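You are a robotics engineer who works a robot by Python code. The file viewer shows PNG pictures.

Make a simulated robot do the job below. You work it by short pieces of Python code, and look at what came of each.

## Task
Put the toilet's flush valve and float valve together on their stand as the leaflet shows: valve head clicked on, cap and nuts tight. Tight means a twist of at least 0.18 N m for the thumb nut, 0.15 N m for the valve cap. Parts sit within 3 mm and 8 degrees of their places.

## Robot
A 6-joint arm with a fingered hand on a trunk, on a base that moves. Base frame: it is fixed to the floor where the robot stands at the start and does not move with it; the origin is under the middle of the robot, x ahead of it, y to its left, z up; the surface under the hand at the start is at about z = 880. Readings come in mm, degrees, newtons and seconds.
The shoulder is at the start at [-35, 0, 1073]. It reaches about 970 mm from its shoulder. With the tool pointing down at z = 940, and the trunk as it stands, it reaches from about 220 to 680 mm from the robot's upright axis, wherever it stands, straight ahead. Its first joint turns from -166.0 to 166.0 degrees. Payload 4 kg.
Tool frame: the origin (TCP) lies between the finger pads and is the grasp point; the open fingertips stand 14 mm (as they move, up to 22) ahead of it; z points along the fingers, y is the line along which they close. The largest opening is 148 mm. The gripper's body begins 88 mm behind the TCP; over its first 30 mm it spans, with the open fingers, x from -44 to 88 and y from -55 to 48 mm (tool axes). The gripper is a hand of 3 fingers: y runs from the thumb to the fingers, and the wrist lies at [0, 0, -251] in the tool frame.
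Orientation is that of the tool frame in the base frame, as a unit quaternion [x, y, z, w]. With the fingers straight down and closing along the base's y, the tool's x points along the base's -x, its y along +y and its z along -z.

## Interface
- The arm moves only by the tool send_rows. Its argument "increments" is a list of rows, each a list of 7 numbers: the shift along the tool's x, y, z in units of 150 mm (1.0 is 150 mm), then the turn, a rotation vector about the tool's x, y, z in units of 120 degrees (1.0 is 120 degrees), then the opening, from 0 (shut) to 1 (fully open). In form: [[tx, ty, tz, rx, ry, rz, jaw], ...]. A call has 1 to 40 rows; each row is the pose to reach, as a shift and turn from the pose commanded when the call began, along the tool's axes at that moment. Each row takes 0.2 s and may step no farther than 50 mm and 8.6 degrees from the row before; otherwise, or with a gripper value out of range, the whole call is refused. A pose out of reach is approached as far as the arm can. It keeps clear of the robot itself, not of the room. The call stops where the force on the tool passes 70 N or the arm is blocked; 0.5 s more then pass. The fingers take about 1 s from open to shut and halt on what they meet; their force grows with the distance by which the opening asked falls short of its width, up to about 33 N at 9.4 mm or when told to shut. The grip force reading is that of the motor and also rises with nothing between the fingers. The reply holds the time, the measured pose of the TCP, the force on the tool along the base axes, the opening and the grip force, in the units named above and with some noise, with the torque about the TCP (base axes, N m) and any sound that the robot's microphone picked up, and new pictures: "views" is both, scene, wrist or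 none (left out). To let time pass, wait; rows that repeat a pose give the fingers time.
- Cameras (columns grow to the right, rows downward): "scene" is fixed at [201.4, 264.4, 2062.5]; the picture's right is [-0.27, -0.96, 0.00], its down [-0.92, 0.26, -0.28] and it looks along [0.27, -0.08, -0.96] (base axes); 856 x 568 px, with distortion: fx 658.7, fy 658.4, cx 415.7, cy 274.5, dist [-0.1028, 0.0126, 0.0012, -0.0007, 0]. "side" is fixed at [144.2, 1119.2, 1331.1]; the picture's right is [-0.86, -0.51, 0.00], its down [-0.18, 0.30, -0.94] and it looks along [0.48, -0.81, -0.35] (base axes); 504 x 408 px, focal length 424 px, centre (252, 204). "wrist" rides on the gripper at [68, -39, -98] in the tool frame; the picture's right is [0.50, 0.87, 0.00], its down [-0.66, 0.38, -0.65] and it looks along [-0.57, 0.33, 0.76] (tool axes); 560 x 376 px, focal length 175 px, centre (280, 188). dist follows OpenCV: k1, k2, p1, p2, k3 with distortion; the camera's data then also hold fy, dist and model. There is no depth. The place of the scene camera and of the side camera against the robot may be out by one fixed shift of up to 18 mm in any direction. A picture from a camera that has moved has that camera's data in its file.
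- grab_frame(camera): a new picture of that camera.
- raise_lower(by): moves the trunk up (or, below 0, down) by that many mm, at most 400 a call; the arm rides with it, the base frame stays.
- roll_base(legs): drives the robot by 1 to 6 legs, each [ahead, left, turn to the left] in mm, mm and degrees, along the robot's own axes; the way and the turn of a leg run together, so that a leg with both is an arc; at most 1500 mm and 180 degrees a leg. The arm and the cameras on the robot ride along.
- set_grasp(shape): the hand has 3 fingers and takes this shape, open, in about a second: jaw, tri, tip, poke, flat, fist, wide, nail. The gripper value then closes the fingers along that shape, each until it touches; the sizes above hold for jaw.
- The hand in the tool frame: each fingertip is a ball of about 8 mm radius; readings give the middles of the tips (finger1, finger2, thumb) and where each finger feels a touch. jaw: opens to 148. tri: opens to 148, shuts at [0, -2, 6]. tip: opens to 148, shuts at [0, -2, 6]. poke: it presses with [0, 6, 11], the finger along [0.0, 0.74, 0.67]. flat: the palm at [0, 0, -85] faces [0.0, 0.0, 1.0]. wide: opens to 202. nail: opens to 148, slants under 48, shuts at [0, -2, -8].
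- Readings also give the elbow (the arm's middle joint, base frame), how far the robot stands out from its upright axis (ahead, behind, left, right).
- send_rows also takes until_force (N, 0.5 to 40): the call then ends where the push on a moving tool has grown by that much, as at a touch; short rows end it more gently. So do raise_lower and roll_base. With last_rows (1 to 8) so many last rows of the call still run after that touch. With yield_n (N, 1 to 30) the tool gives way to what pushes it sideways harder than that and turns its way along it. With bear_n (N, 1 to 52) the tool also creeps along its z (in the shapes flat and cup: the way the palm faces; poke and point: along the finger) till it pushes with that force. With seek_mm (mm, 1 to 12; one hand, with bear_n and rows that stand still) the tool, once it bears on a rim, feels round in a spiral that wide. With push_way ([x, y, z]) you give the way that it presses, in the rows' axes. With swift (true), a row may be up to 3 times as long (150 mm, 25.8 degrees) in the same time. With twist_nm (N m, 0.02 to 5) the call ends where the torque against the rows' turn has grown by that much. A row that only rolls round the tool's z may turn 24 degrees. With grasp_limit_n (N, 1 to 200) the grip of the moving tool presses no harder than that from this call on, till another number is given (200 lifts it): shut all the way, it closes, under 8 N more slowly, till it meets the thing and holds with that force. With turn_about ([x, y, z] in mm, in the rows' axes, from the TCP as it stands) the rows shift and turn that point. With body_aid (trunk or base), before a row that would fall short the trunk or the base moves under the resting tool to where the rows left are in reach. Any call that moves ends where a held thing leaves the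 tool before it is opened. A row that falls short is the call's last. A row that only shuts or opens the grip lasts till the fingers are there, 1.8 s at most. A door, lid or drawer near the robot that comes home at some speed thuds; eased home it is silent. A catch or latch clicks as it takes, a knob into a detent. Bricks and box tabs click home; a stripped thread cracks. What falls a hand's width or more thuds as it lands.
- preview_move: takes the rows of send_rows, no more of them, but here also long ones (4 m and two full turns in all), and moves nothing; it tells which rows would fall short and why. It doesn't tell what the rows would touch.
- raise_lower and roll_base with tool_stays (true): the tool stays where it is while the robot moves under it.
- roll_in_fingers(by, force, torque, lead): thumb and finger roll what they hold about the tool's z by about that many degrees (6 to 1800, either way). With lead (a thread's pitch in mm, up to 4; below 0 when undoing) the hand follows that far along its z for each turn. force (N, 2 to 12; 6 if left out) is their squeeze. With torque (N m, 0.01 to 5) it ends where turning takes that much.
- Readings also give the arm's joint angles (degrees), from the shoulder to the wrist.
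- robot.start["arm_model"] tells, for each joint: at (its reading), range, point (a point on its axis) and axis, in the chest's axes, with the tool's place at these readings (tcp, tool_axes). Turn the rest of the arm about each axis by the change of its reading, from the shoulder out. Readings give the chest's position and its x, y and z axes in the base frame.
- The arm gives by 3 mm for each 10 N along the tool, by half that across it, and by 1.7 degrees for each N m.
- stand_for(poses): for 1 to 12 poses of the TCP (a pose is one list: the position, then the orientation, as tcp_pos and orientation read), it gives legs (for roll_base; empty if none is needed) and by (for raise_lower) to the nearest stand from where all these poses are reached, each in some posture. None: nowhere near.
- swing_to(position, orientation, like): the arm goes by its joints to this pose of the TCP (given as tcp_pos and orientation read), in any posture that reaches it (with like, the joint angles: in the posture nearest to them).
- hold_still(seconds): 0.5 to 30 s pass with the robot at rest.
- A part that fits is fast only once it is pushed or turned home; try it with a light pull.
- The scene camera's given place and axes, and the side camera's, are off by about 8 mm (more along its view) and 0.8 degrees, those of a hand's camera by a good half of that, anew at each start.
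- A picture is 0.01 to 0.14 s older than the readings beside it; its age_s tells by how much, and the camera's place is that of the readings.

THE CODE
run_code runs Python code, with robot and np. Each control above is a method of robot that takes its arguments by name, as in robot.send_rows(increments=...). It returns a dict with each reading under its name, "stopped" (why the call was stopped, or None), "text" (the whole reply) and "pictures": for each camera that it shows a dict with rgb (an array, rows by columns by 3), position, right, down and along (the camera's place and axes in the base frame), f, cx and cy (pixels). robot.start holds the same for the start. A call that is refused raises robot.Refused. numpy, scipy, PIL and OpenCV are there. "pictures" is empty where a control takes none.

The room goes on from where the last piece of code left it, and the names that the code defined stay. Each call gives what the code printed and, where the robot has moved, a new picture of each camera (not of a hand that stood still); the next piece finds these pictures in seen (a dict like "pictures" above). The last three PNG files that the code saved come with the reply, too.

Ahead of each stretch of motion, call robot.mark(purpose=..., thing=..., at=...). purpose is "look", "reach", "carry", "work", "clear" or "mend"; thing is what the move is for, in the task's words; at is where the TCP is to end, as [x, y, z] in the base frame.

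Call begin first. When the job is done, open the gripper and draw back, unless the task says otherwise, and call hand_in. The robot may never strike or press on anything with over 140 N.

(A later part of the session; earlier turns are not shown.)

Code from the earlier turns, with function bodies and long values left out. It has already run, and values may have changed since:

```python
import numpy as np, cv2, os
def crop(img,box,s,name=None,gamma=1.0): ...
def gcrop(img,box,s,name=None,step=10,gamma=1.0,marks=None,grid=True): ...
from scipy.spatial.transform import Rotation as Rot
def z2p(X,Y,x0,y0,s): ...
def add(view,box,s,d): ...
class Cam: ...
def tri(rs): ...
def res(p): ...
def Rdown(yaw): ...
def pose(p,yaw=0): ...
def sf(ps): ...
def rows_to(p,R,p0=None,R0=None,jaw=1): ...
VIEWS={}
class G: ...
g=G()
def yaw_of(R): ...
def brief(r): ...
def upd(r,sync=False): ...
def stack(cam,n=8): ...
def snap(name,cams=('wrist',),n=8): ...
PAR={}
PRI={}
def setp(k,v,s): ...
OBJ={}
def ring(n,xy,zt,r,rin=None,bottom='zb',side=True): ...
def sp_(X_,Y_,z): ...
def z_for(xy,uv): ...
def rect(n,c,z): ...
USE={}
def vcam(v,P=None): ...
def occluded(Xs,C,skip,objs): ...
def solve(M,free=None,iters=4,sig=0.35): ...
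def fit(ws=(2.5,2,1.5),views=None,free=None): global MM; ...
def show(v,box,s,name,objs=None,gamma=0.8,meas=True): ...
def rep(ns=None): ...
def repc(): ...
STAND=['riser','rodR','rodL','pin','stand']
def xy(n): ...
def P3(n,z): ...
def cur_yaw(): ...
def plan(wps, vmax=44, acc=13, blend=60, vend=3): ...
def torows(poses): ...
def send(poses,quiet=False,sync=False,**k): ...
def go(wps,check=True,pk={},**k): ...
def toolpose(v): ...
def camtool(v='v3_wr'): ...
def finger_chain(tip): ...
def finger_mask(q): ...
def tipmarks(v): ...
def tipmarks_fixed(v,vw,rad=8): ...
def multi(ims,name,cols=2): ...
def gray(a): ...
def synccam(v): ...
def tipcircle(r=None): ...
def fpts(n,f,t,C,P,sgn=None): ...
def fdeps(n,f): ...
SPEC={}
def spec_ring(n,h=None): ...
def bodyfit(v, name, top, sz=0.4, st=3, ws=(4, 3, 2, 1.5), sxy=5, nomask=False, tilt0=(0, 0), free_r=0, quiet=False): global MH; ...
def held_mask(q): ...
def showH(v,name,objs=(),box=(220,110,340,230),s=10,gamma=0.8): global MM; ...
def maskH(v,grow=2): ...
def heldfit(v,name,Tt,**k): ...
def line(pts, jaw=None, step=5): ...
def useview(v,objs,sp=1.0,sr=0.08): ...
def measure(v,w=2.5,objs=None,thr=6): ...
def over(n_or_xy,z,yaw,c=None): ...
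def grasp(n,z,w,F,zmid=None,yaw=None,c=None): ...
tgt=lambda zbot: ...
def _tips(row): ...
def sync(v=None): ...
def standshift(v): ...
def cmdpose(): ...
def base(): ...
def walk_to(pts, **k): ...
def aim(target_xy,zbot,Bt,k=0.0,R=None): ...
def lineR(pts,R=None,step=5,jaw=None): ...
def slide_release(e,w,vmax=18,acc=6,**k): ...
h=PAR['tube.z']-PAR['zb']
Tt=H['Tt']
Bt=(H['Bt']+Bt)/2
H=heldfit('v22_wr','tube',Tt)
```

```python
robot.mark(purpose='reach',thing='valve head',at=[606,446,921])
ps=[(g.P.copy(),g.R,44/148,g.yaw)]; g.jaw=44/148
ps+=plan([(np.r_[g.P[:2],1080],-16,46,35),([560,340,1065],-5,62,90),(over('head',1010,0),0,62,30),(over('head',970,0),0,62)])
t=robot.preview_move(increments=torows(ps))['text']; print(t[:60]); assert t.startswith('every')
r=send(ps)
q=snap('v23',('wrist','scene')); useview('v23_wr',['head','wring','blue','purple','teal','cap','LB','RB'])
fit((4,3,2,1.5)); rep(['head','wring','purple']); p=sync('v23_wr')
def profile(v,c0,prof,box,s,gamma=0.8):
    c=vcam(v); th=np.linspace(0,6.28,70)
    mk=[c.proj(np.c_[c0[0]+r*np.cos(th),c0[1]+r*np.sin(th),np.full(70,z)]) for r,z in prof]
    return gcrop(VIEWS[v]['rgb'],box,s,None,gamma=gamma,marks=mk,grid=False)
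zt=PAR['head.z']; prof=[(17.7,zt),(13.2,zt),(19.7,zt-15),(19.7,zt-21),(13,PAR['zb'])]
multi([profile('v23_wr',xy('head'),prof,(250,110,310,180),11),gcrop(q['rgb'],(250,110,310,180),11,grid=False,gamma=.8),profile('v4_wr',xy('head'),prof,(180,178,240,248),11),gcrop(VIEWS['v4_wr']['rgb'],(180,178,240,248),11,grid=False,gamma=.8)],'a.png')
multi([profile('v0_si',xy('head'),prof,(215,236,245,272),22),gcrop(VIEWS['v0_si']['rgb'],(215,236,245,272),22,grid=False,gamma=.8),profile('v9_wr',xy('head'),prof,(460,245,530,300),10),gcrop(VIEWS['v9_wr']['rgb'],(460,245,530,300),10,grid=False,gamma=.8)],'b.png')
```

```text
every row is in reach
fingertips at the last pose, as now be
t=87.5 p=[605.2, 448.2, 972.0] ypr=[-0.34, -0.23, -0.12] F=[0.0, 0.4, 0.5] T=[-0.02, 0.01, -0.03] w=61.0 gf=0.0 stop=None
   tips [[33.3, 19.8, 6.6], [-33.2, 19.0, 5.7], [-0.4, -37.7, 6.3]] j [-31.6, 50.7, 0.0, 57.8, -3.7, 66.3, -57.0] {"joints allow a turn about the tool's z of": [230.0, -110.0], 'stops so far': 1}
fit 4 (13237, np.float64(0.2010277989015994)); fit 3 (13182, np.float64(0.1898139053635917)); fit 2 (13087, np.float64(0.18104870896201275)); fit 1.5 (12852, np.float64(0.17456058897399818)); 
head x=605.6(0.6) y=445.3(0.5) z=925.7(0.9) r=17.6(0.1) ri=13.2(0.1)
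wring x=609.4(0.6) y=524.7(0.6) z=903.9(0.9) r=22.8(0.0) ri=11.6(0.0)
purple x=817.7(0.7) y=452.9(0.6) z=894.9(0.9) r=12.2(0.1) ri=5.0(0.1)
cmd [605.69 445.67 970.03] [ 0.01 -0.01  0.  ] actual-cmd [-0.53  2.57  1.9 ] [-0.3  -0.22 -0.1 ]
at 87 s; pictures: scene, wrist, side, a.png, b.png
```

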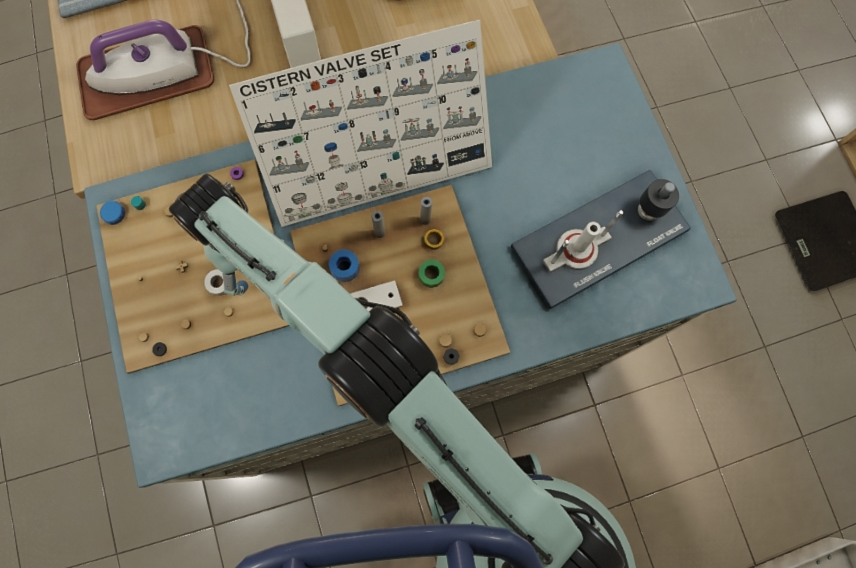

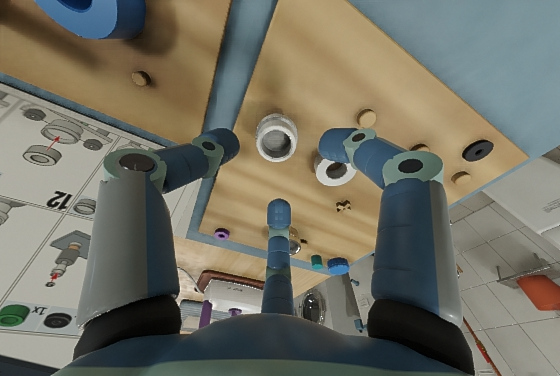

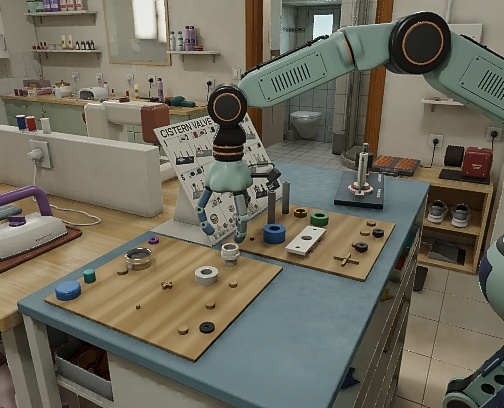

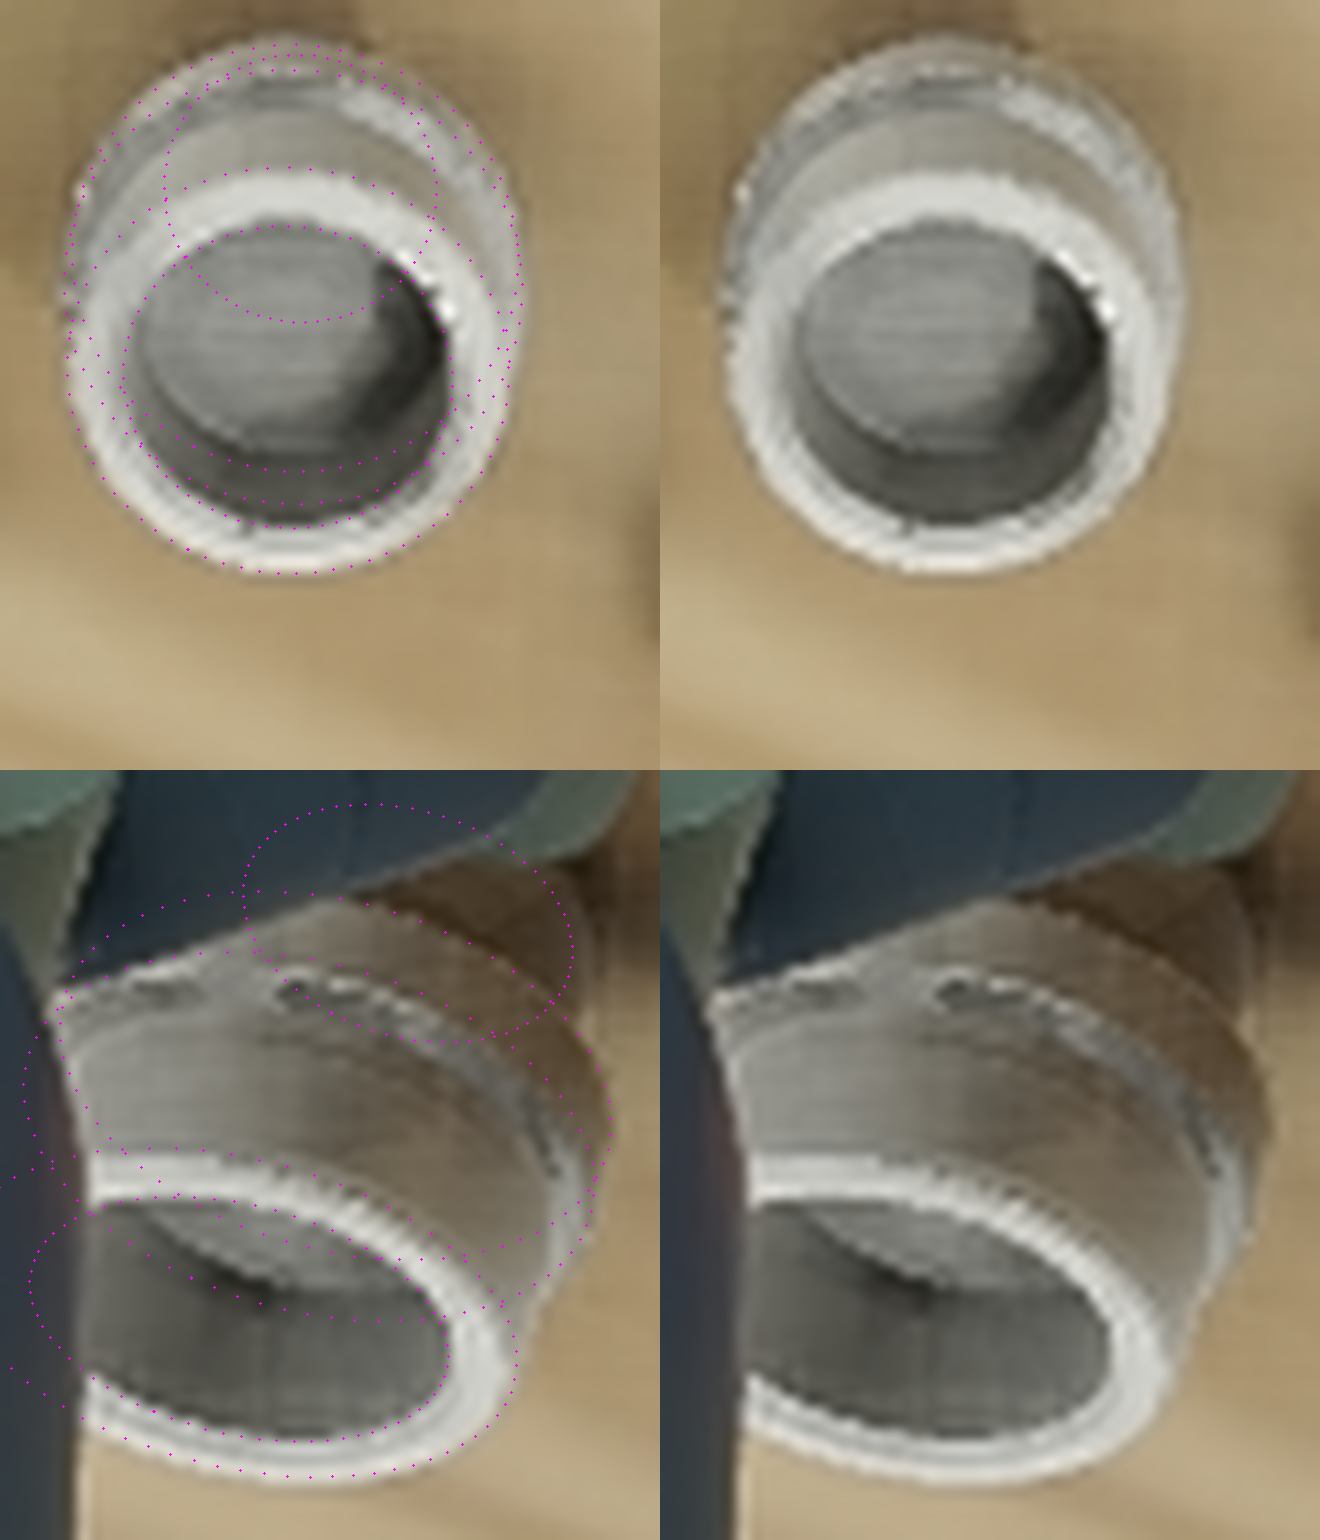

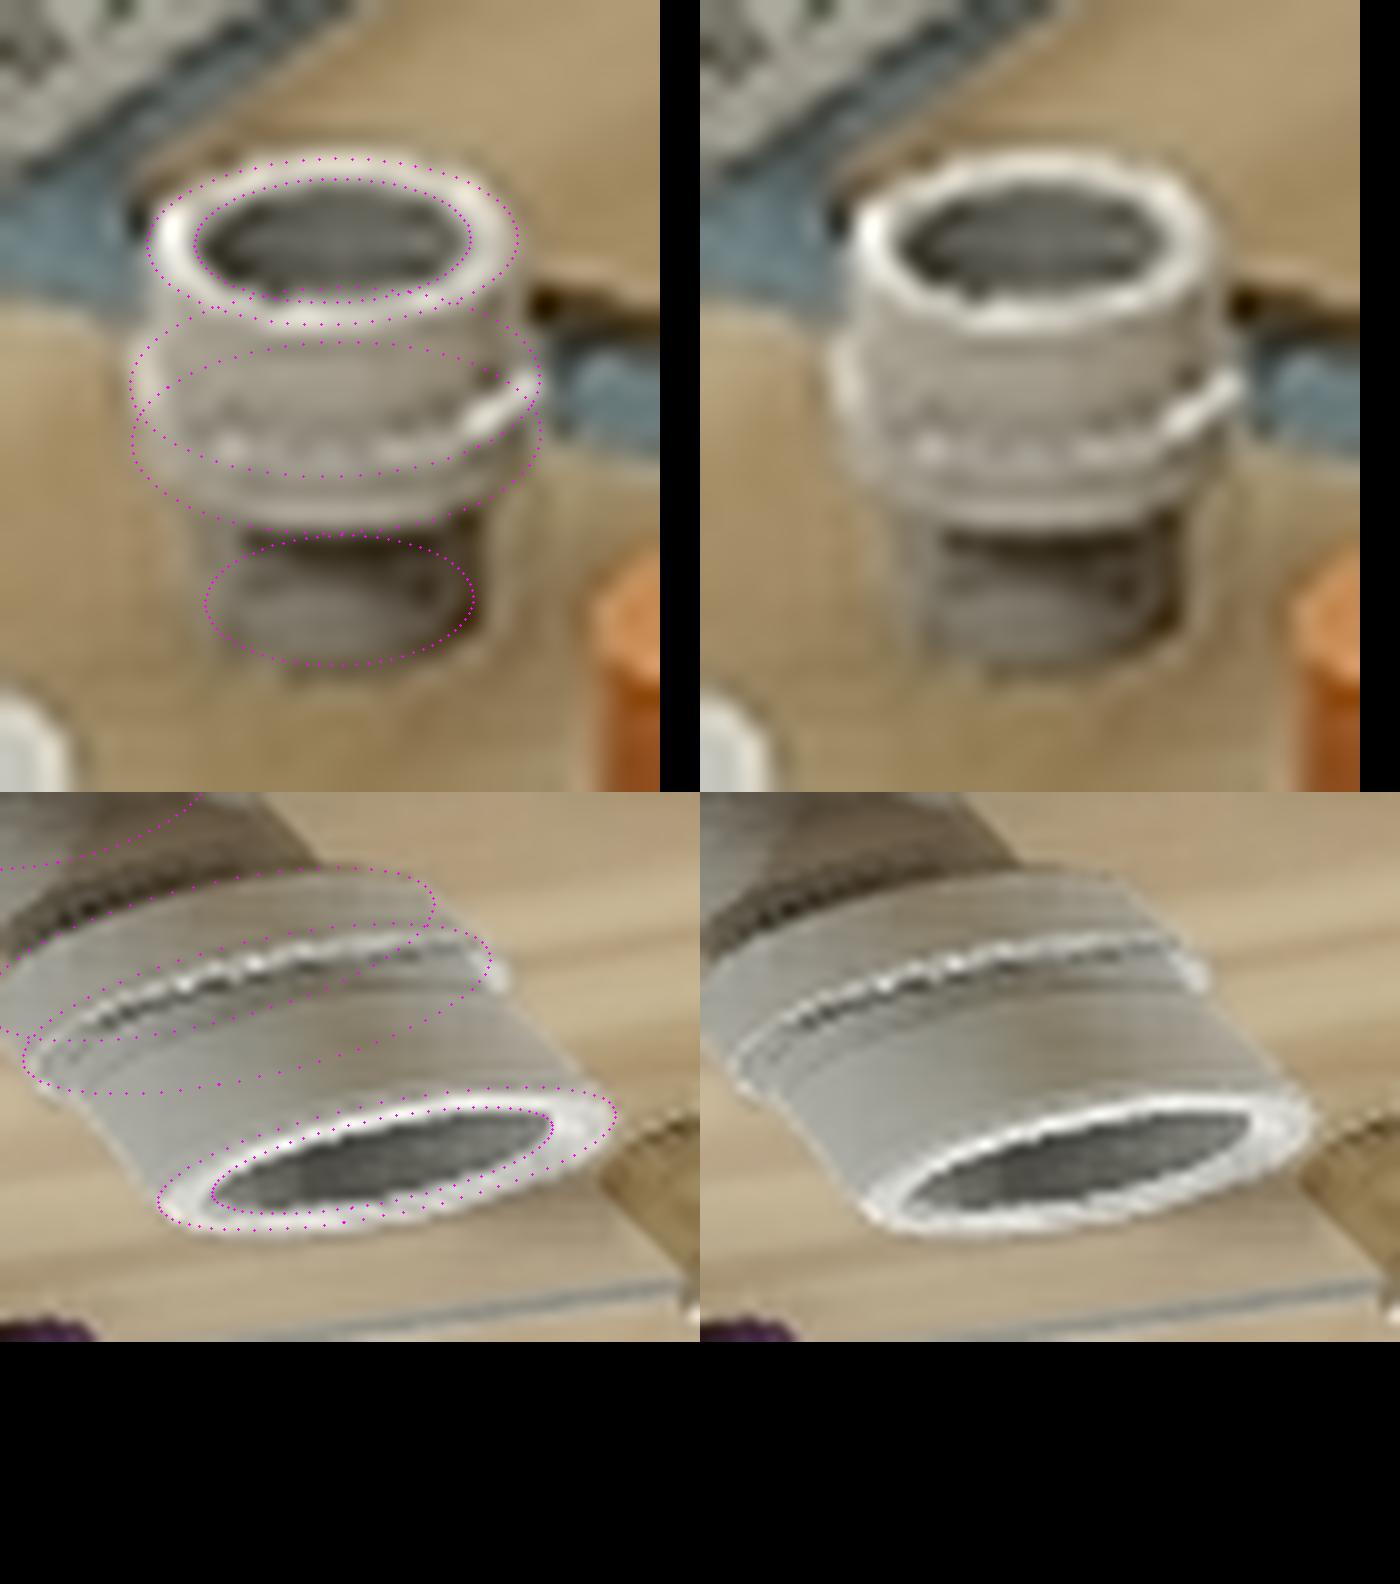

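```python
r=grasp('head',924.8,56,24)
q=snap('v24'); useview('v24_wr',['wring','blue','purple','teal','cap','LB','RB'])
h=PAR['head.z']-PAR['zb']
SPEC['head']=dict(F=[('circ',0,17.6,'all'),('circ',0,13.2,'all'),('circ',21,19.7,'near'),('circ',h,14,'near')],h=h)
H=bodyfit('v24_wr','head',P3('head',PAR['head.z']),quiet=True); maskH('v24_wr'); fit((3,2,1.5),views=['v24_wr'],free=lambda k:k.startswith('v24_wr'))
H=bodyfit('v24_wr','head',P3('head',PAR['head.z'])); Tt=H['Tt']; Bt=H['Bt']; sync('v24_wr'); print(g.tips.round(1)); showH('v24_wr','a.png',box=(220,110,340,230),s=10)
```

```text
t=90.4 p=[606.7, 446.3, 926.4] ypr=[-0.34, -0.23, -0.12] F=[-0.4, -0.6, 2.1] T=[0.0, 0.03, -0.04] w=29.3 gf=8.6 stop=None
   tips [[20.0, 12.4, 5.1], [-19.8, 11.9, 6.2], [0.1, -20.2, 5.1]] j [-31.1, 54.1, 0.0, 59.0, -3.8, 61.6, -57.1] {'touch': [[16.7, 11.1, 8.4], [-16.0, 9.3, 8.3], [1.0, -15.6, 7.3]], "joints allow a turn about the tool's z of": [230.0, -110.0], 'stops so far': 1}
fit 3 (245, np.float64(0.2300150633407403)); fit 2 (254, np.float64(0.1905112934657388)); fit 1.5 (253, np.float64(0.18859066686275702)); 
head (135, np.float64(0.237777632351365)) top [604.88 447.56 925.93] bottom [605.46 446.36 887.09] tilt [-0.9  1.8] sd [np.float64(0.14), np.float64(0.11), np.float64(0.2), np.float64(0.33), np.float64(0.32)] tool T,B [ 1.85  1.33 -0.82] [ 1.45  0.15 38.02] {}
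cmd [605.66 445.78 924.62] [ 0.   -0.01  0.  ] actual-cmd [1.07 0.45 0.5 ] [-0.32 -0.26 -0.05]
[[ 19.8  11.9   6. ]
 [-20.2  11.9   5.9]
 [ -0.1 -21.    5.9]]
at 90 s; pictures: scene, wrist, side, a.png
```

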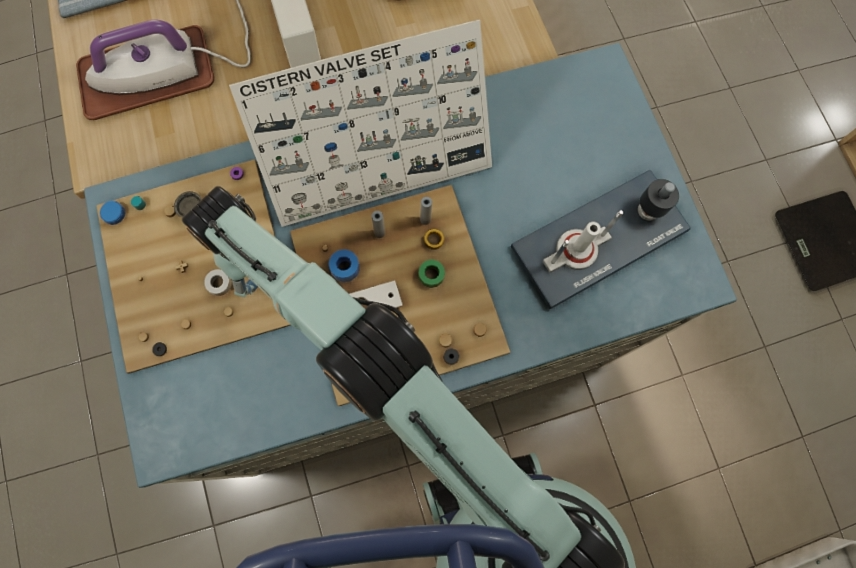

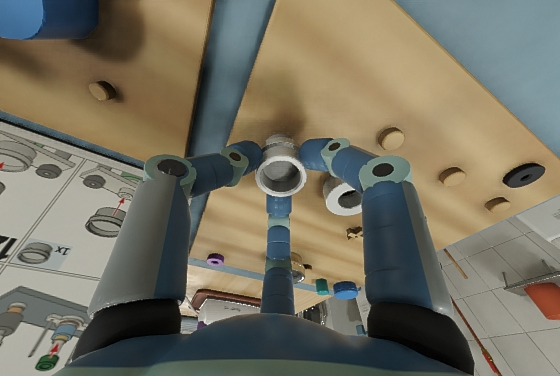

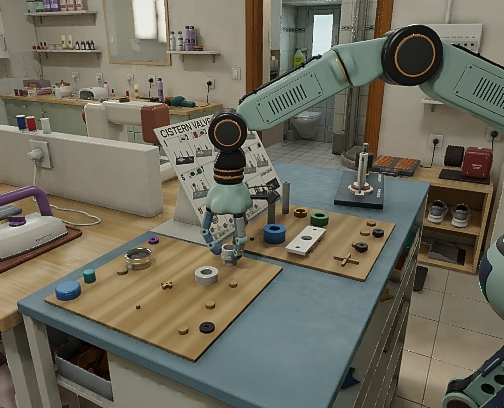

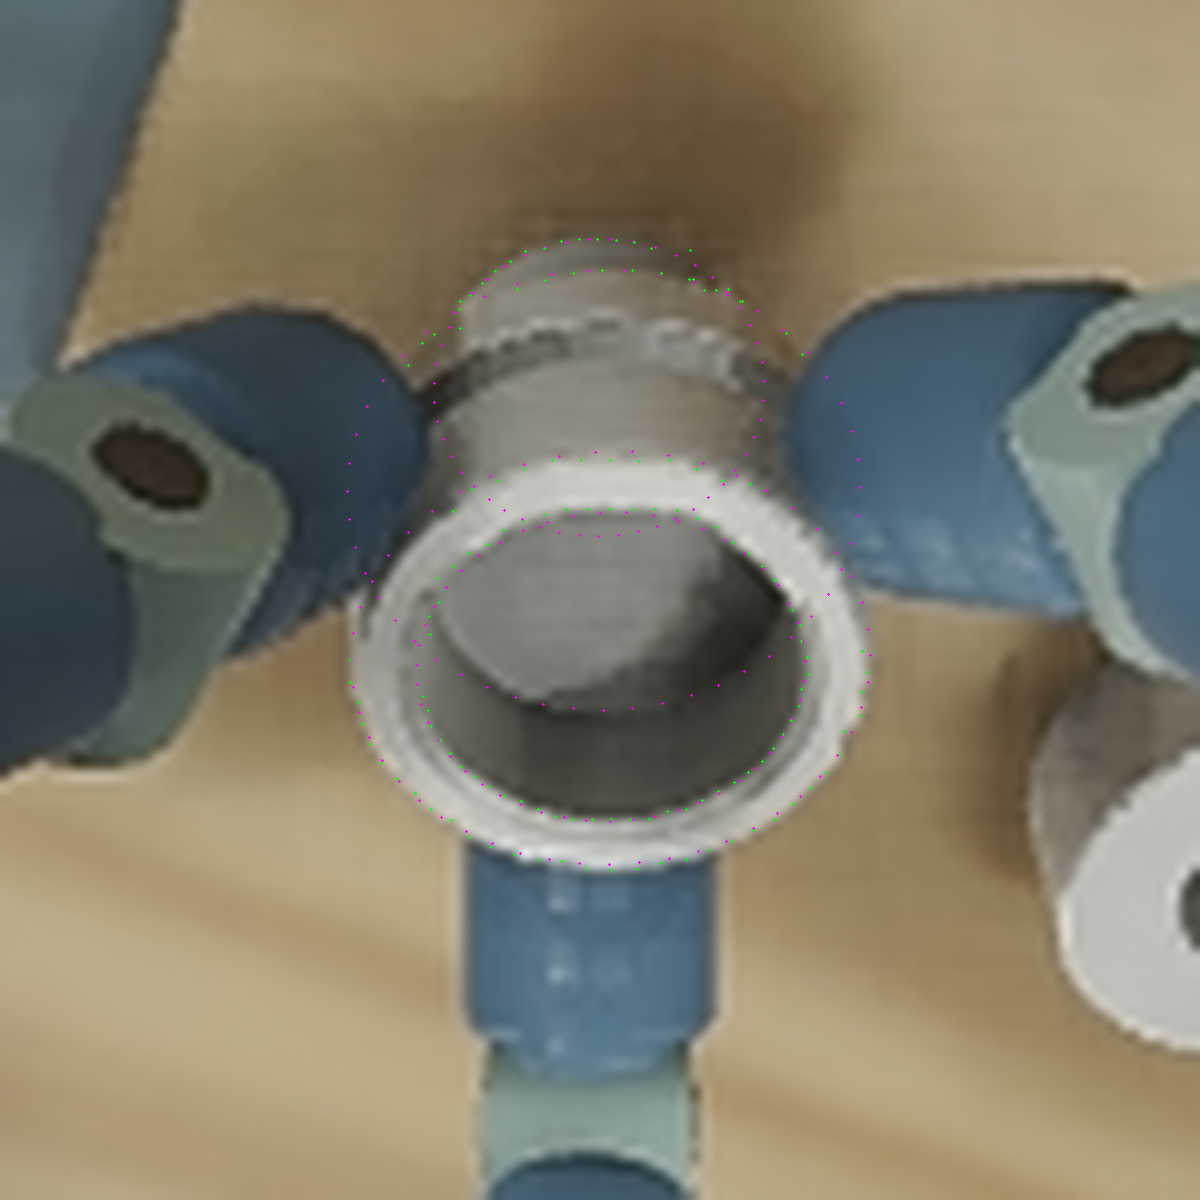

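```python
robot.mark(purpose='carry',thing='valve head onto the riser',at=[543,-290,1032])
go([(np.r_[g.P[:2]-[8,8],1090],-3,0,110),(aim(xy('riser'),1075,Bt,R=Rdown(-60)),-60,0,30),(aim(xy('riser'),1048,Bt,R=Rdown(-60)),-60,0)],pk=dict(vmax=42,acc=10))
q=snap('v25',('wrist','scene'))
ring('flo',xy('riser'),975.5,28.7,None,bottom=None); setp('flo.zl',931.5,1); OBJ['flo']['F'].append(('circ','flo.zl','flo.r','near')); OBJ['flo']['solid']=[('flo.zl','flo.z','flo.r')]
ring('tb',xy('pin'),1018,11.8,6.4,bottom=None); setp('tb.zf',920,3); OBJ['tb']['F'].append(('sil','tb.zf','tb.z','tb.r')); OBJ['tb']['solid']=[('tb.zf','tb.z','tb.r')]
OBJ['pin']['F']=OBJ['pin']['F']
OBJ['seat']=dict(F=[('circ','zseat','pin.rf','all')],solid=[])
class Alias(dict): pass
_fp2=fpts; _fd2=fdeps
ALIAS={'seat':'pin'}
def fpts(n,f,t,C,P,sgn=None): return _fp2(ALIAS.get(n,n),f,t,C,P)
def fdeps(n,f): return _fd2(ALIAS.get(n,n),f)
PAR['seat.x'],PAR['seat.y']=xy('pin'); PRI['seat.x']=(PAR['seat.x'],.01); PRI['seat.y']=(PAR['seat.y'],.01)
ST2=['riser','rodR','rodL','seat','stand','flo','tb','seal']
useview('v25_wr',ST2)
H=heldfit('v25_wr','head',Tt,quiet=True); maskH('v25_wr')
useview('v23_sc',['riser','rodR','rodL','stand','flo','tb','seat'])
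useview('v18_wr',['riser','flo','stand']); useview('v22_wr',USE['v22_wr']+['flo']); VIEWS['v22_wr']['present']=STAND+['flo']; useview('v21_wr',USE['v21_wr']+['flo']); VIEWS['v21_wr']['present']=STAND+['flo']
fit((4,3,2,1.5)); rep(['riser','flo','tb','rodR','rodL']); p=sync('v25_wr'); print(g.tips.round(1))
H=heldfit('v25_wr','head',Tt)
showH('v25_wr','a.png',ST2,box=(220,70,340,210),s=9)
show('v25_wr',(200,0,560,200),4,'b.png')
```

```text
t=95.9 p=[543.4, -292.3, 1086.7] ypr=[-60.0, 0.11, -0.2] F=[0.4, 0.0, -0.4] T=[-0.01, -0.01, 0.02] w=27.9 gf=23.4 stop=None
   tips [[20.2, 10.9, 6.2], [-17.6, 11.7, 4.3], [0.0, -15.4, 3.8]] j [39.4, 42.3, 0.0, 55.4, 3.8, 77.6, -70.0] {'touch': [[18.4, 12.2, 13.0], [-14.8, 11.9, 11.6], [0.5, -15.3, 7.8]], "joints allow a turn about the tool's z of": [240.0, -100.0], 'stops so far': 1}
fit 4 (14191, np.float64(0.20329065319562975)); fit 3 (14195, np.float64(0.18927694886664748)); fit 2 (14124, np.float64(0.1807645596949104)); fit 1.5 (13880, np.float64(0.1731463181685902)); 
riser x=542.6(0.5) y=-289.6(0.5) z=1010.5(0.7) r=8.8(0.0) rf=20.1(0.0)
flo x=543.4(0.5) y=-290.4(0.5) z=977.9(0.7) r=28.8(0.1) zl=933.2(0.7)
tb x=501.1(4.1) y=-128.8(5.6) z=1017.9(14.6) r=11.8(0.2) ri=6.2(0.2) zf=920.0(3.0)
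rodR x=515.5(0.5) y=-182.5(0.5) z=1022.3(0.7) r=3.9(0.0)
rodL x=488.3(0.5) y=-75.7(0.4) z=1024.8(0.7) r=3.7(0.0)
cmd [ 543.08 -291.06 1086.29] [-6.e+01  1.e-02 -1.e-02] actual-cmd [-0.24 -2.63  1.35] [-0.14  0.06 -0.12]
[[ 19.8  10.9   5.9]
 [-17.   11.    5.1]
 [ -0.1 -15.8   4. ]]
head (118, np.float64(0.23071142875556025)) top [ 543.54 -289.28 1087.67] bottom [ 540.27 -292.39 1049.07] tilt [4.8 4.6] sd [np.float64(0.16), np.float64(0.12), np.float64(0.21), np.float64(0.26), np.float64(0.31)] tool T,B [ 3.47  2.81 -0.04] [ 2.46 -1.49 38.57] {}
at 96 s; pictures: scene, wrist, side, a.png, b.png
```

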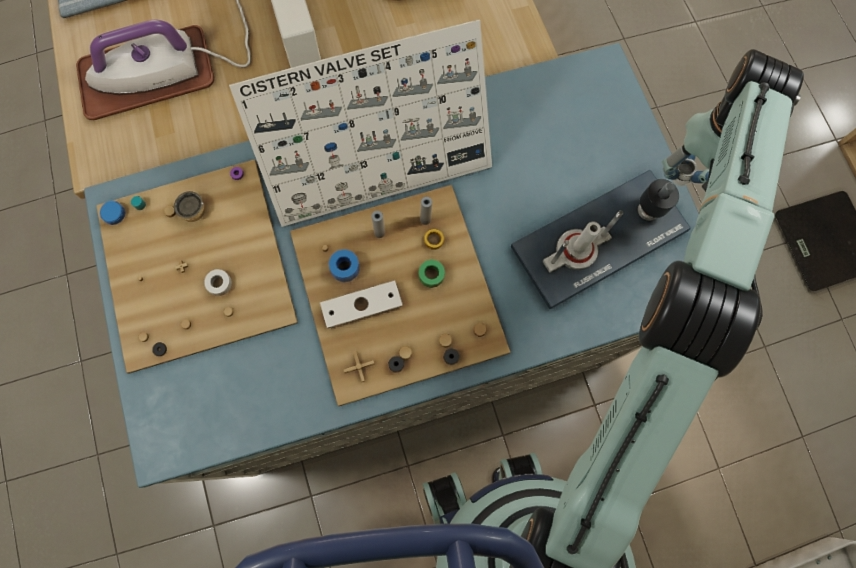

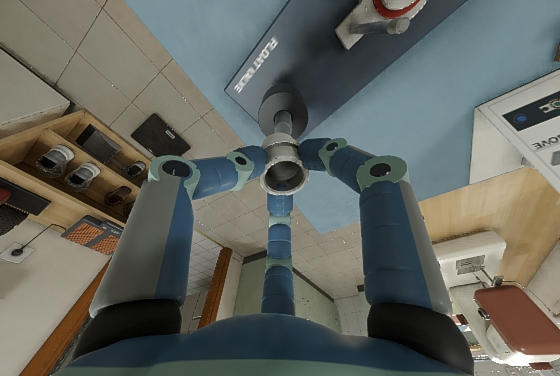

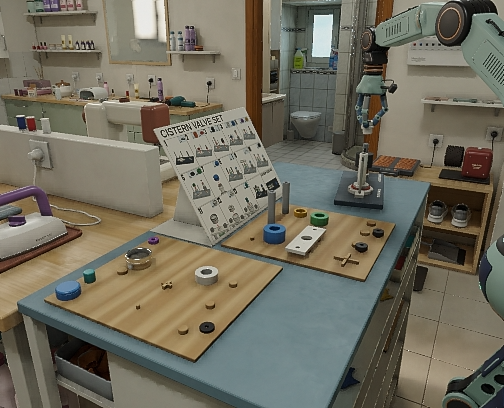

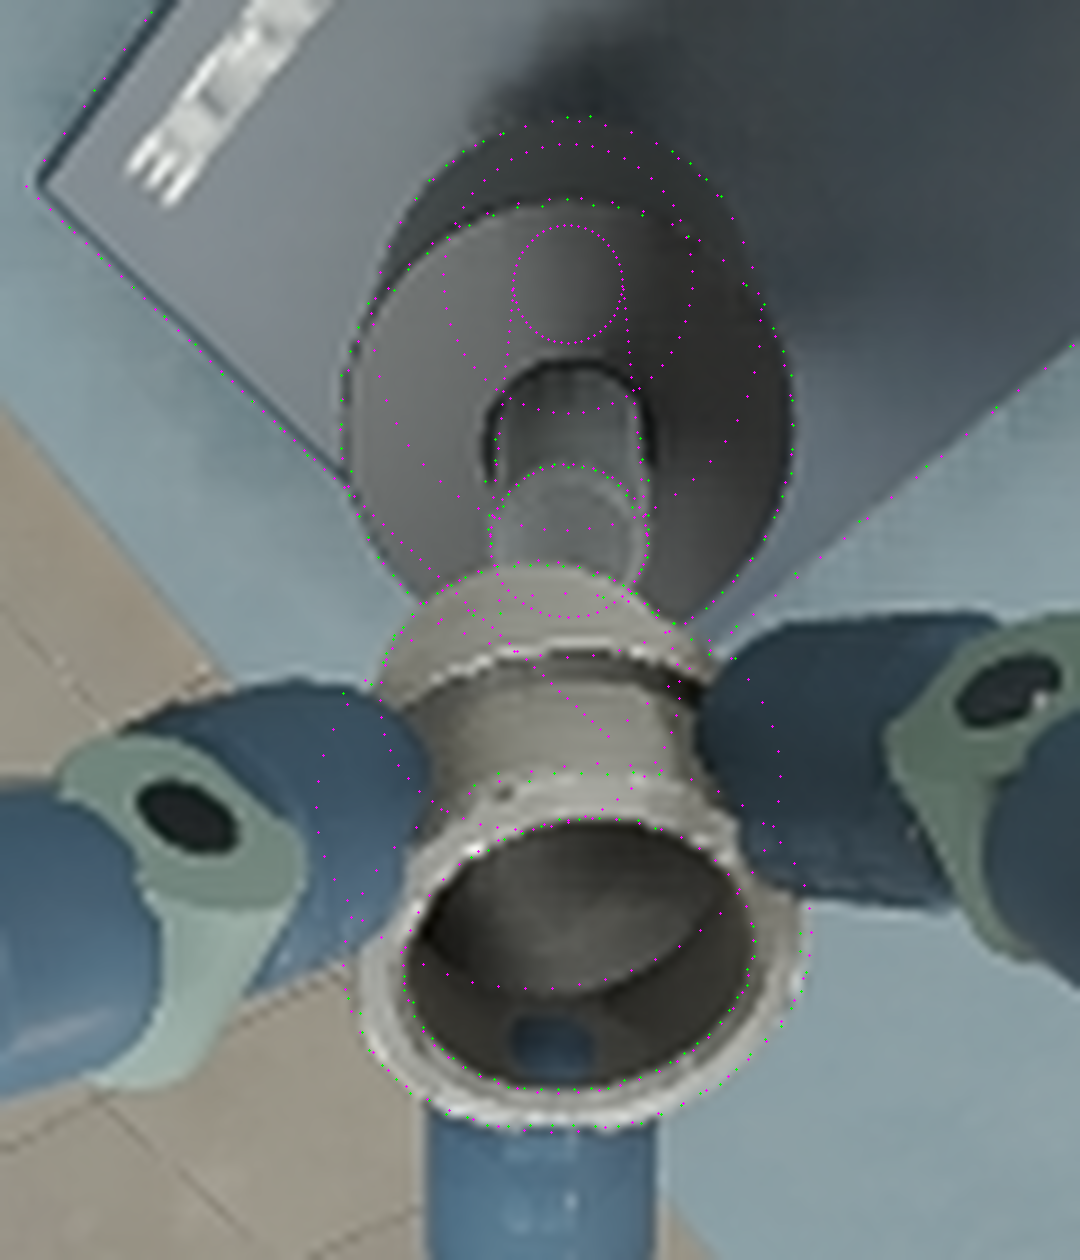

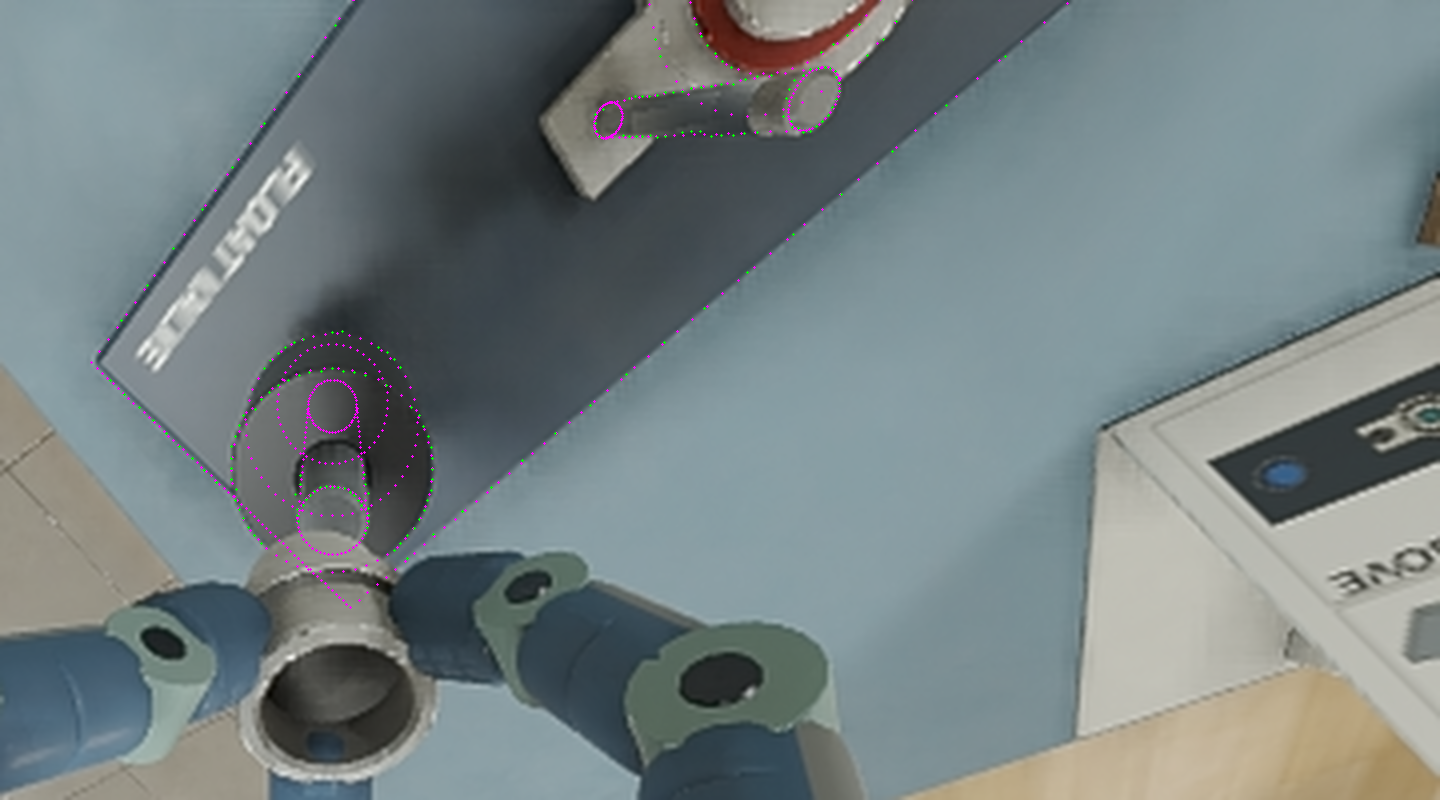

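```python
zt=PAR['head.z']
setp('head.zfl',zt-13,2);setp('head.zs',zt-13,2);setp('head.rb',19.7,1);setp('head.zbb',zt-21,2);setp('head.rs',14,1)
F0=OBJ['head']['F'];S0_=OBJ['head']['solid']
OBJ['head']['F']=F0+[('circ','head.zfl','head.ri','far'),('circ','head.zs','head.r','near'),('circ','head.zbb','head.rb','near'),('circ','zb','head.rs','near')]; OBJ['head']['solid']=[]
for w in (2.5,1.5):
    M=[m for v in ('v23_wr','v4_wr','v3_wr') for m in measure(v,w,['head'])]
    solve(M,lambda k:k in('head.zfl','head.zs','head.rb','head.zbb','head.rs'))
print({k:round(zt-PAR[k],1) for k in('head.zfl','head.zs','head.zbb')},PAR['head.rb'],PAR['head.rs'])
OBJ['head']['F']=F0;OBJ['head']['solid']=S0_
SPEC['head']=dict(F=[('circ',0,17.6,'all'),('circ',0,13.2,'all'),('circ',zt-PAR['head.zfl'],13.2,'far'),('circ',zt-PAR['head.zs'],17.6,'near'),('circ',zt-PAR['head.zbb'],PAR['head.rb'],'near')],h=h)
bodyfit('v23_wr','head',P3('head',zt)); bodyfit('v24_wr','head',P3('head',zt))
H=bodyfit('v25_wr','head',H['T'],tilt0=H['tilt'],st=8,sz=1.5); showH('v25_wr','a.png',box=(250,125,315,200),s=16)
q=snap('v25',('side',))
def drawH(v,s,half=22):
    c=vcam(v); th=np.linspace(0,6.28,40); mk=[]
    a=np.cross(H['ax'],[1,0,0]);a/=np.linalg.norm(a);b=np.cross(H['ax'],a)
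    for r_,d in ((17.6,0),(19.7,13),(19.7,21),(14,h)): mk.append(c.proj(H['T']-H['ax']*d+r_*(np.outer(np.cos(th),a)+np.outer(np.sin(th),b))))
    m=c.proj(H['T']-15*H['ax']).astype(int); bx=(m[0]-half,m[1]-half,m[0]+half,m[1]+half)
    return [gcrop(VIEWS[v]['rgb'],bx,s,None,gamma=0.75,marks=mk,grid=False),gcrop(VIEWS[v]['rgb'],bx,s,None,gamma=0.75,grid=False)]
multi(drawH('v25_sc',14)+drawH('v25_si',14),'b.png')
```

```text
{'head.zfl': np.float64(12.9), 'head.zs': np.float64(12.3), 'head.zbb': np.float64(20.8)} 19.991011334141024 14.701844727257988
head (190, np.float64(0.21121428924665106)) top [605.69 445.4  924.34] bottom [605.87 445.36 885.48] tilt [-0.3  0.1] sd [np.float64(0.13), np.float64(0.1), np.float64(0.27), np.float64(0.41), np.float64(0.52)] tool T,B [-0.3  -2.84 47.56] [-0.33 -2.81 86.43] {}
head (130, np.float64(0.35254328669667667)) top [605.35 447.55 924.25] bottom [606.08 446.32 885.41] tilt [-1.1  1.8] sd [np.float64(0.15), np.float64(0.12), np.float64(0.24), np.float64(0.36), np.float64(0.67)] tool T,B [1.46 1.29 0.84] [ 0.9   0.1  39.68] {}
head (124, np.float64(0.25597794118509554)) top [ 544.78 -289.99 1085.83] bottom [ 542.07 -293.47 1047.22] tilt [4.  5.1] sd [np.float64(0.17), np.float64(0.14), np.float64(0.28), np.float64(0.38), np.float64(0.64)] tool T,B [2.24 3.53 1.8 ] [ 0.63 -0.47 40.42] {}
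at 96 s; pictures: a.png, b.png
```

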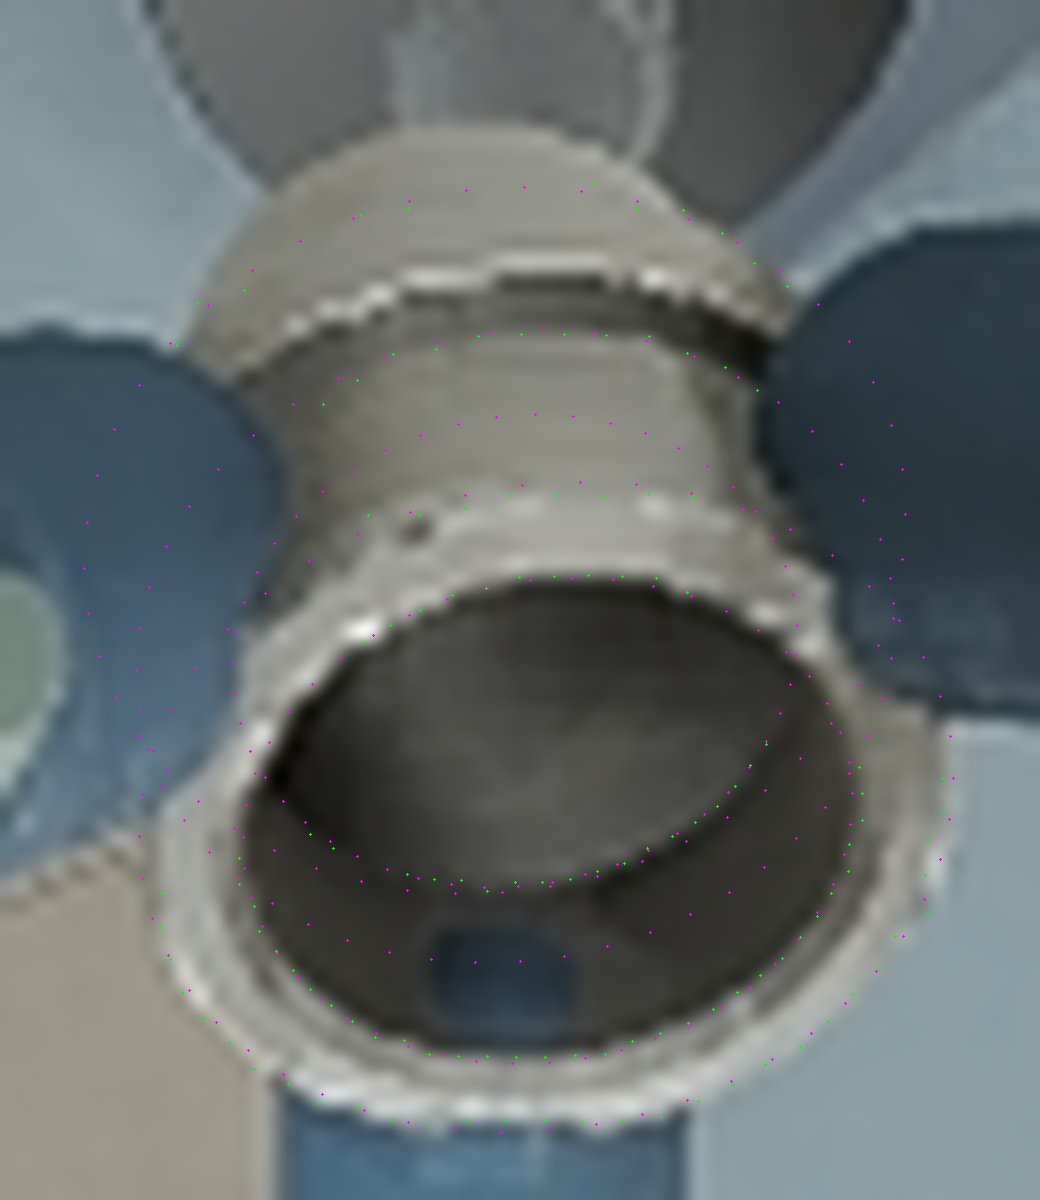

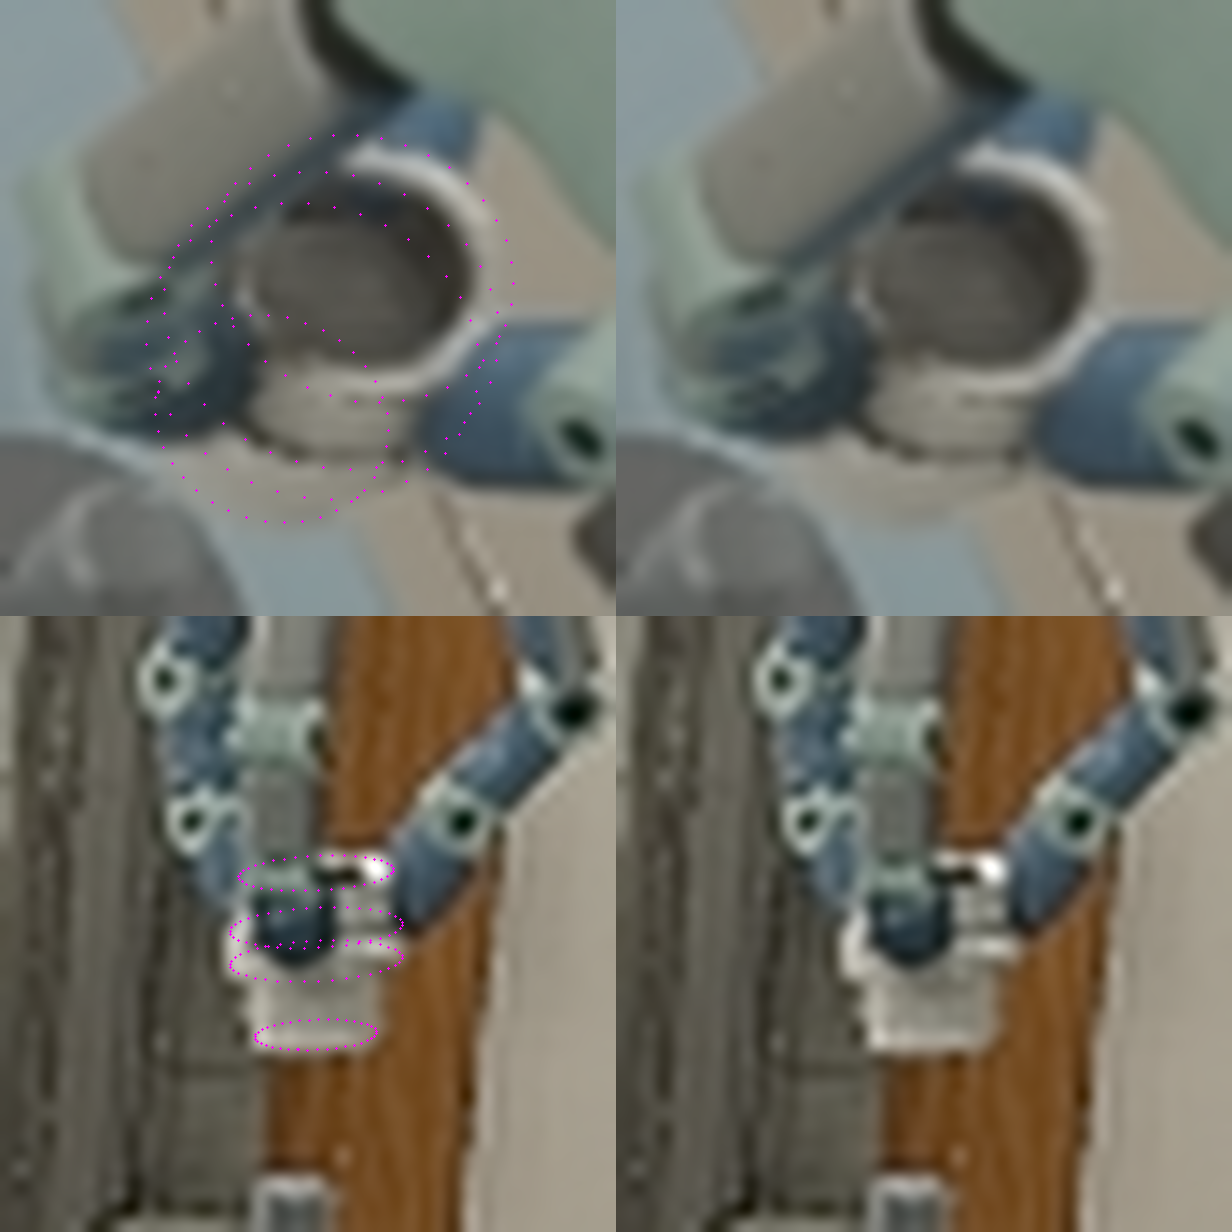

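```python
SPEC['head']=dict(F=[('circ',1.2,17.6,'all'),('circ',1.2,13.2,'all'),('circ',14,13.2,'far'),('circ',13.5,17.6,'near'),('circ',h,14.7,'near')],h=h)
H=bodyfit('v25_wr','head',H['T']+[0,0,1],tilt0=H['tilt'],st=8,sz=1.0)
def level(H,v,k=1.0):
    p,R=toolpose(v); a=np.cross(H['ax'],[0,0,1]); return Rot.from_rotvec(k*a/np.linalg.norm(a)*np.arcsin(np.linalg.norm(a)))*g.R
def slerp_rows(e,R1,n,jaw=None):
    out=[]; rv=(g.R.inv()*R1).as_rotvec(); jaw=g.jaw if jaw is None else jaw
    for i in range(1,n+1):
        s=(1-np.cos(np.pi*i/n))/2; out.append((g.P+(np.array(e)-g.P)*s,g.R*Rot.from_rotvec(rv*s),jaw,g.yaw))
    return out
R1=level(H,'v25_wr'); Bt=H['Bt']; Tt=H['Tt']
e=aim(xy('riser'),1020,Bt,0.2,R=R1); print(e,yaw_of(R1))
ps=slerp_rows(e,R1,7); print(robot.preview_move(increments=torows(ps))['text'][:30])
r=send(ps)
q=snap('v26',('wrist','scene','side')); useview('v26_wr',ST2); VIEWS['v26_wr']['polys']=VIEWS['v25_wr']['polys']
fit((4,3,2,1.5),views=['v26_wr'],free=lambda k:k.startswith('v26_wr')); p=sync('v26_wr'); print(g.tips.round(1))
H=heldfit('v26_wr','head',Tt,st=8,sz=0.7); print(xy('riser'))
showH('v26_wr','a.png',ST2,box=(220,70,340,210),s=9); multi(drawH('v26_sc',14)+drawH('v26_si',14),'b.png')
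```

```text
head (133, np.float64(0.23455073827587153)) top [ 544.61 -289.69 1087.66] bottom [ 541.09 -292.89 1049.09] tilt [5.2 4.7] sd [np.float64(0.16), np.float64(0.13), np.float64(0.23), np.float64(0.26), np.float64(0.32)] tool T,B [ 2.59  3.53 -0.03] [ 1.61 -1.03 38.56] {}
[ 540.86856345 -293.1757136  1058.34675769] [-59.78029179  -5.18612585   4.74464118]
every row is in reach
fingerti
t=97.7 p=[541.0, -293.4, 1058.0] ypr=[-59.9, -5.31, 4.62] F=[0.0, 0.6, 0.3] T=[-0.02, 0.01, 0.03] w=27.9 gf=24.0 stop=None
   tips [[20.2, 10.9, 6.2], [-17.6, 11.7, 4.3], [0.0, -15.4, 3.8]] j [42.2, 42.4, 0.0, 60.7, 11.7, 72.0, -75.6] {'touch': [[18.4, 11.6, 13.1], [-15.5, 12.5, 11.4], [1.0, -15.3, 6.1]], "joints allow a turn about the tool's z of": [240.0, -90.0], 'stops so far': 1}
fit 4 (161, np.float64(0.5141977401661658)); fit 3 (163, np.float64(0.17822175157080394)); fit 2 (157, np.float64(0.16772724434847341)); fit 1.5 (157, np.float64(0.17164401436243615)); 
cmd [ 540.68 -293.23 1058.48] [-59.78  -5.18   4.75] actual-cmd [ 0.39 -1.51  0.8 ] [-0.12 -0.15 -0.09]
[[ 20.   11.    5.9]
 [-17.   10.9   4.8]
 [  0.  -15.9   3.8]]
head (129, np.float64(0.24715410104261462)) top [ 542.88 -290.66 1059.72] bottom [ 542.8  -290.74 1020.86] tilt [0.1 0.1] sd [np.float64(0.18), np.float64(0.11), np.float64(0.22), np.float64(0.24), np.float64(0.31)] tool T,B [2.64 3.63 0.07] [ 1.68 -1.18 38.62] {}
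[ 542.60929034 -289.64017965]
at 98 s; pictures: scene, wrist, side, a.png, b.png
```

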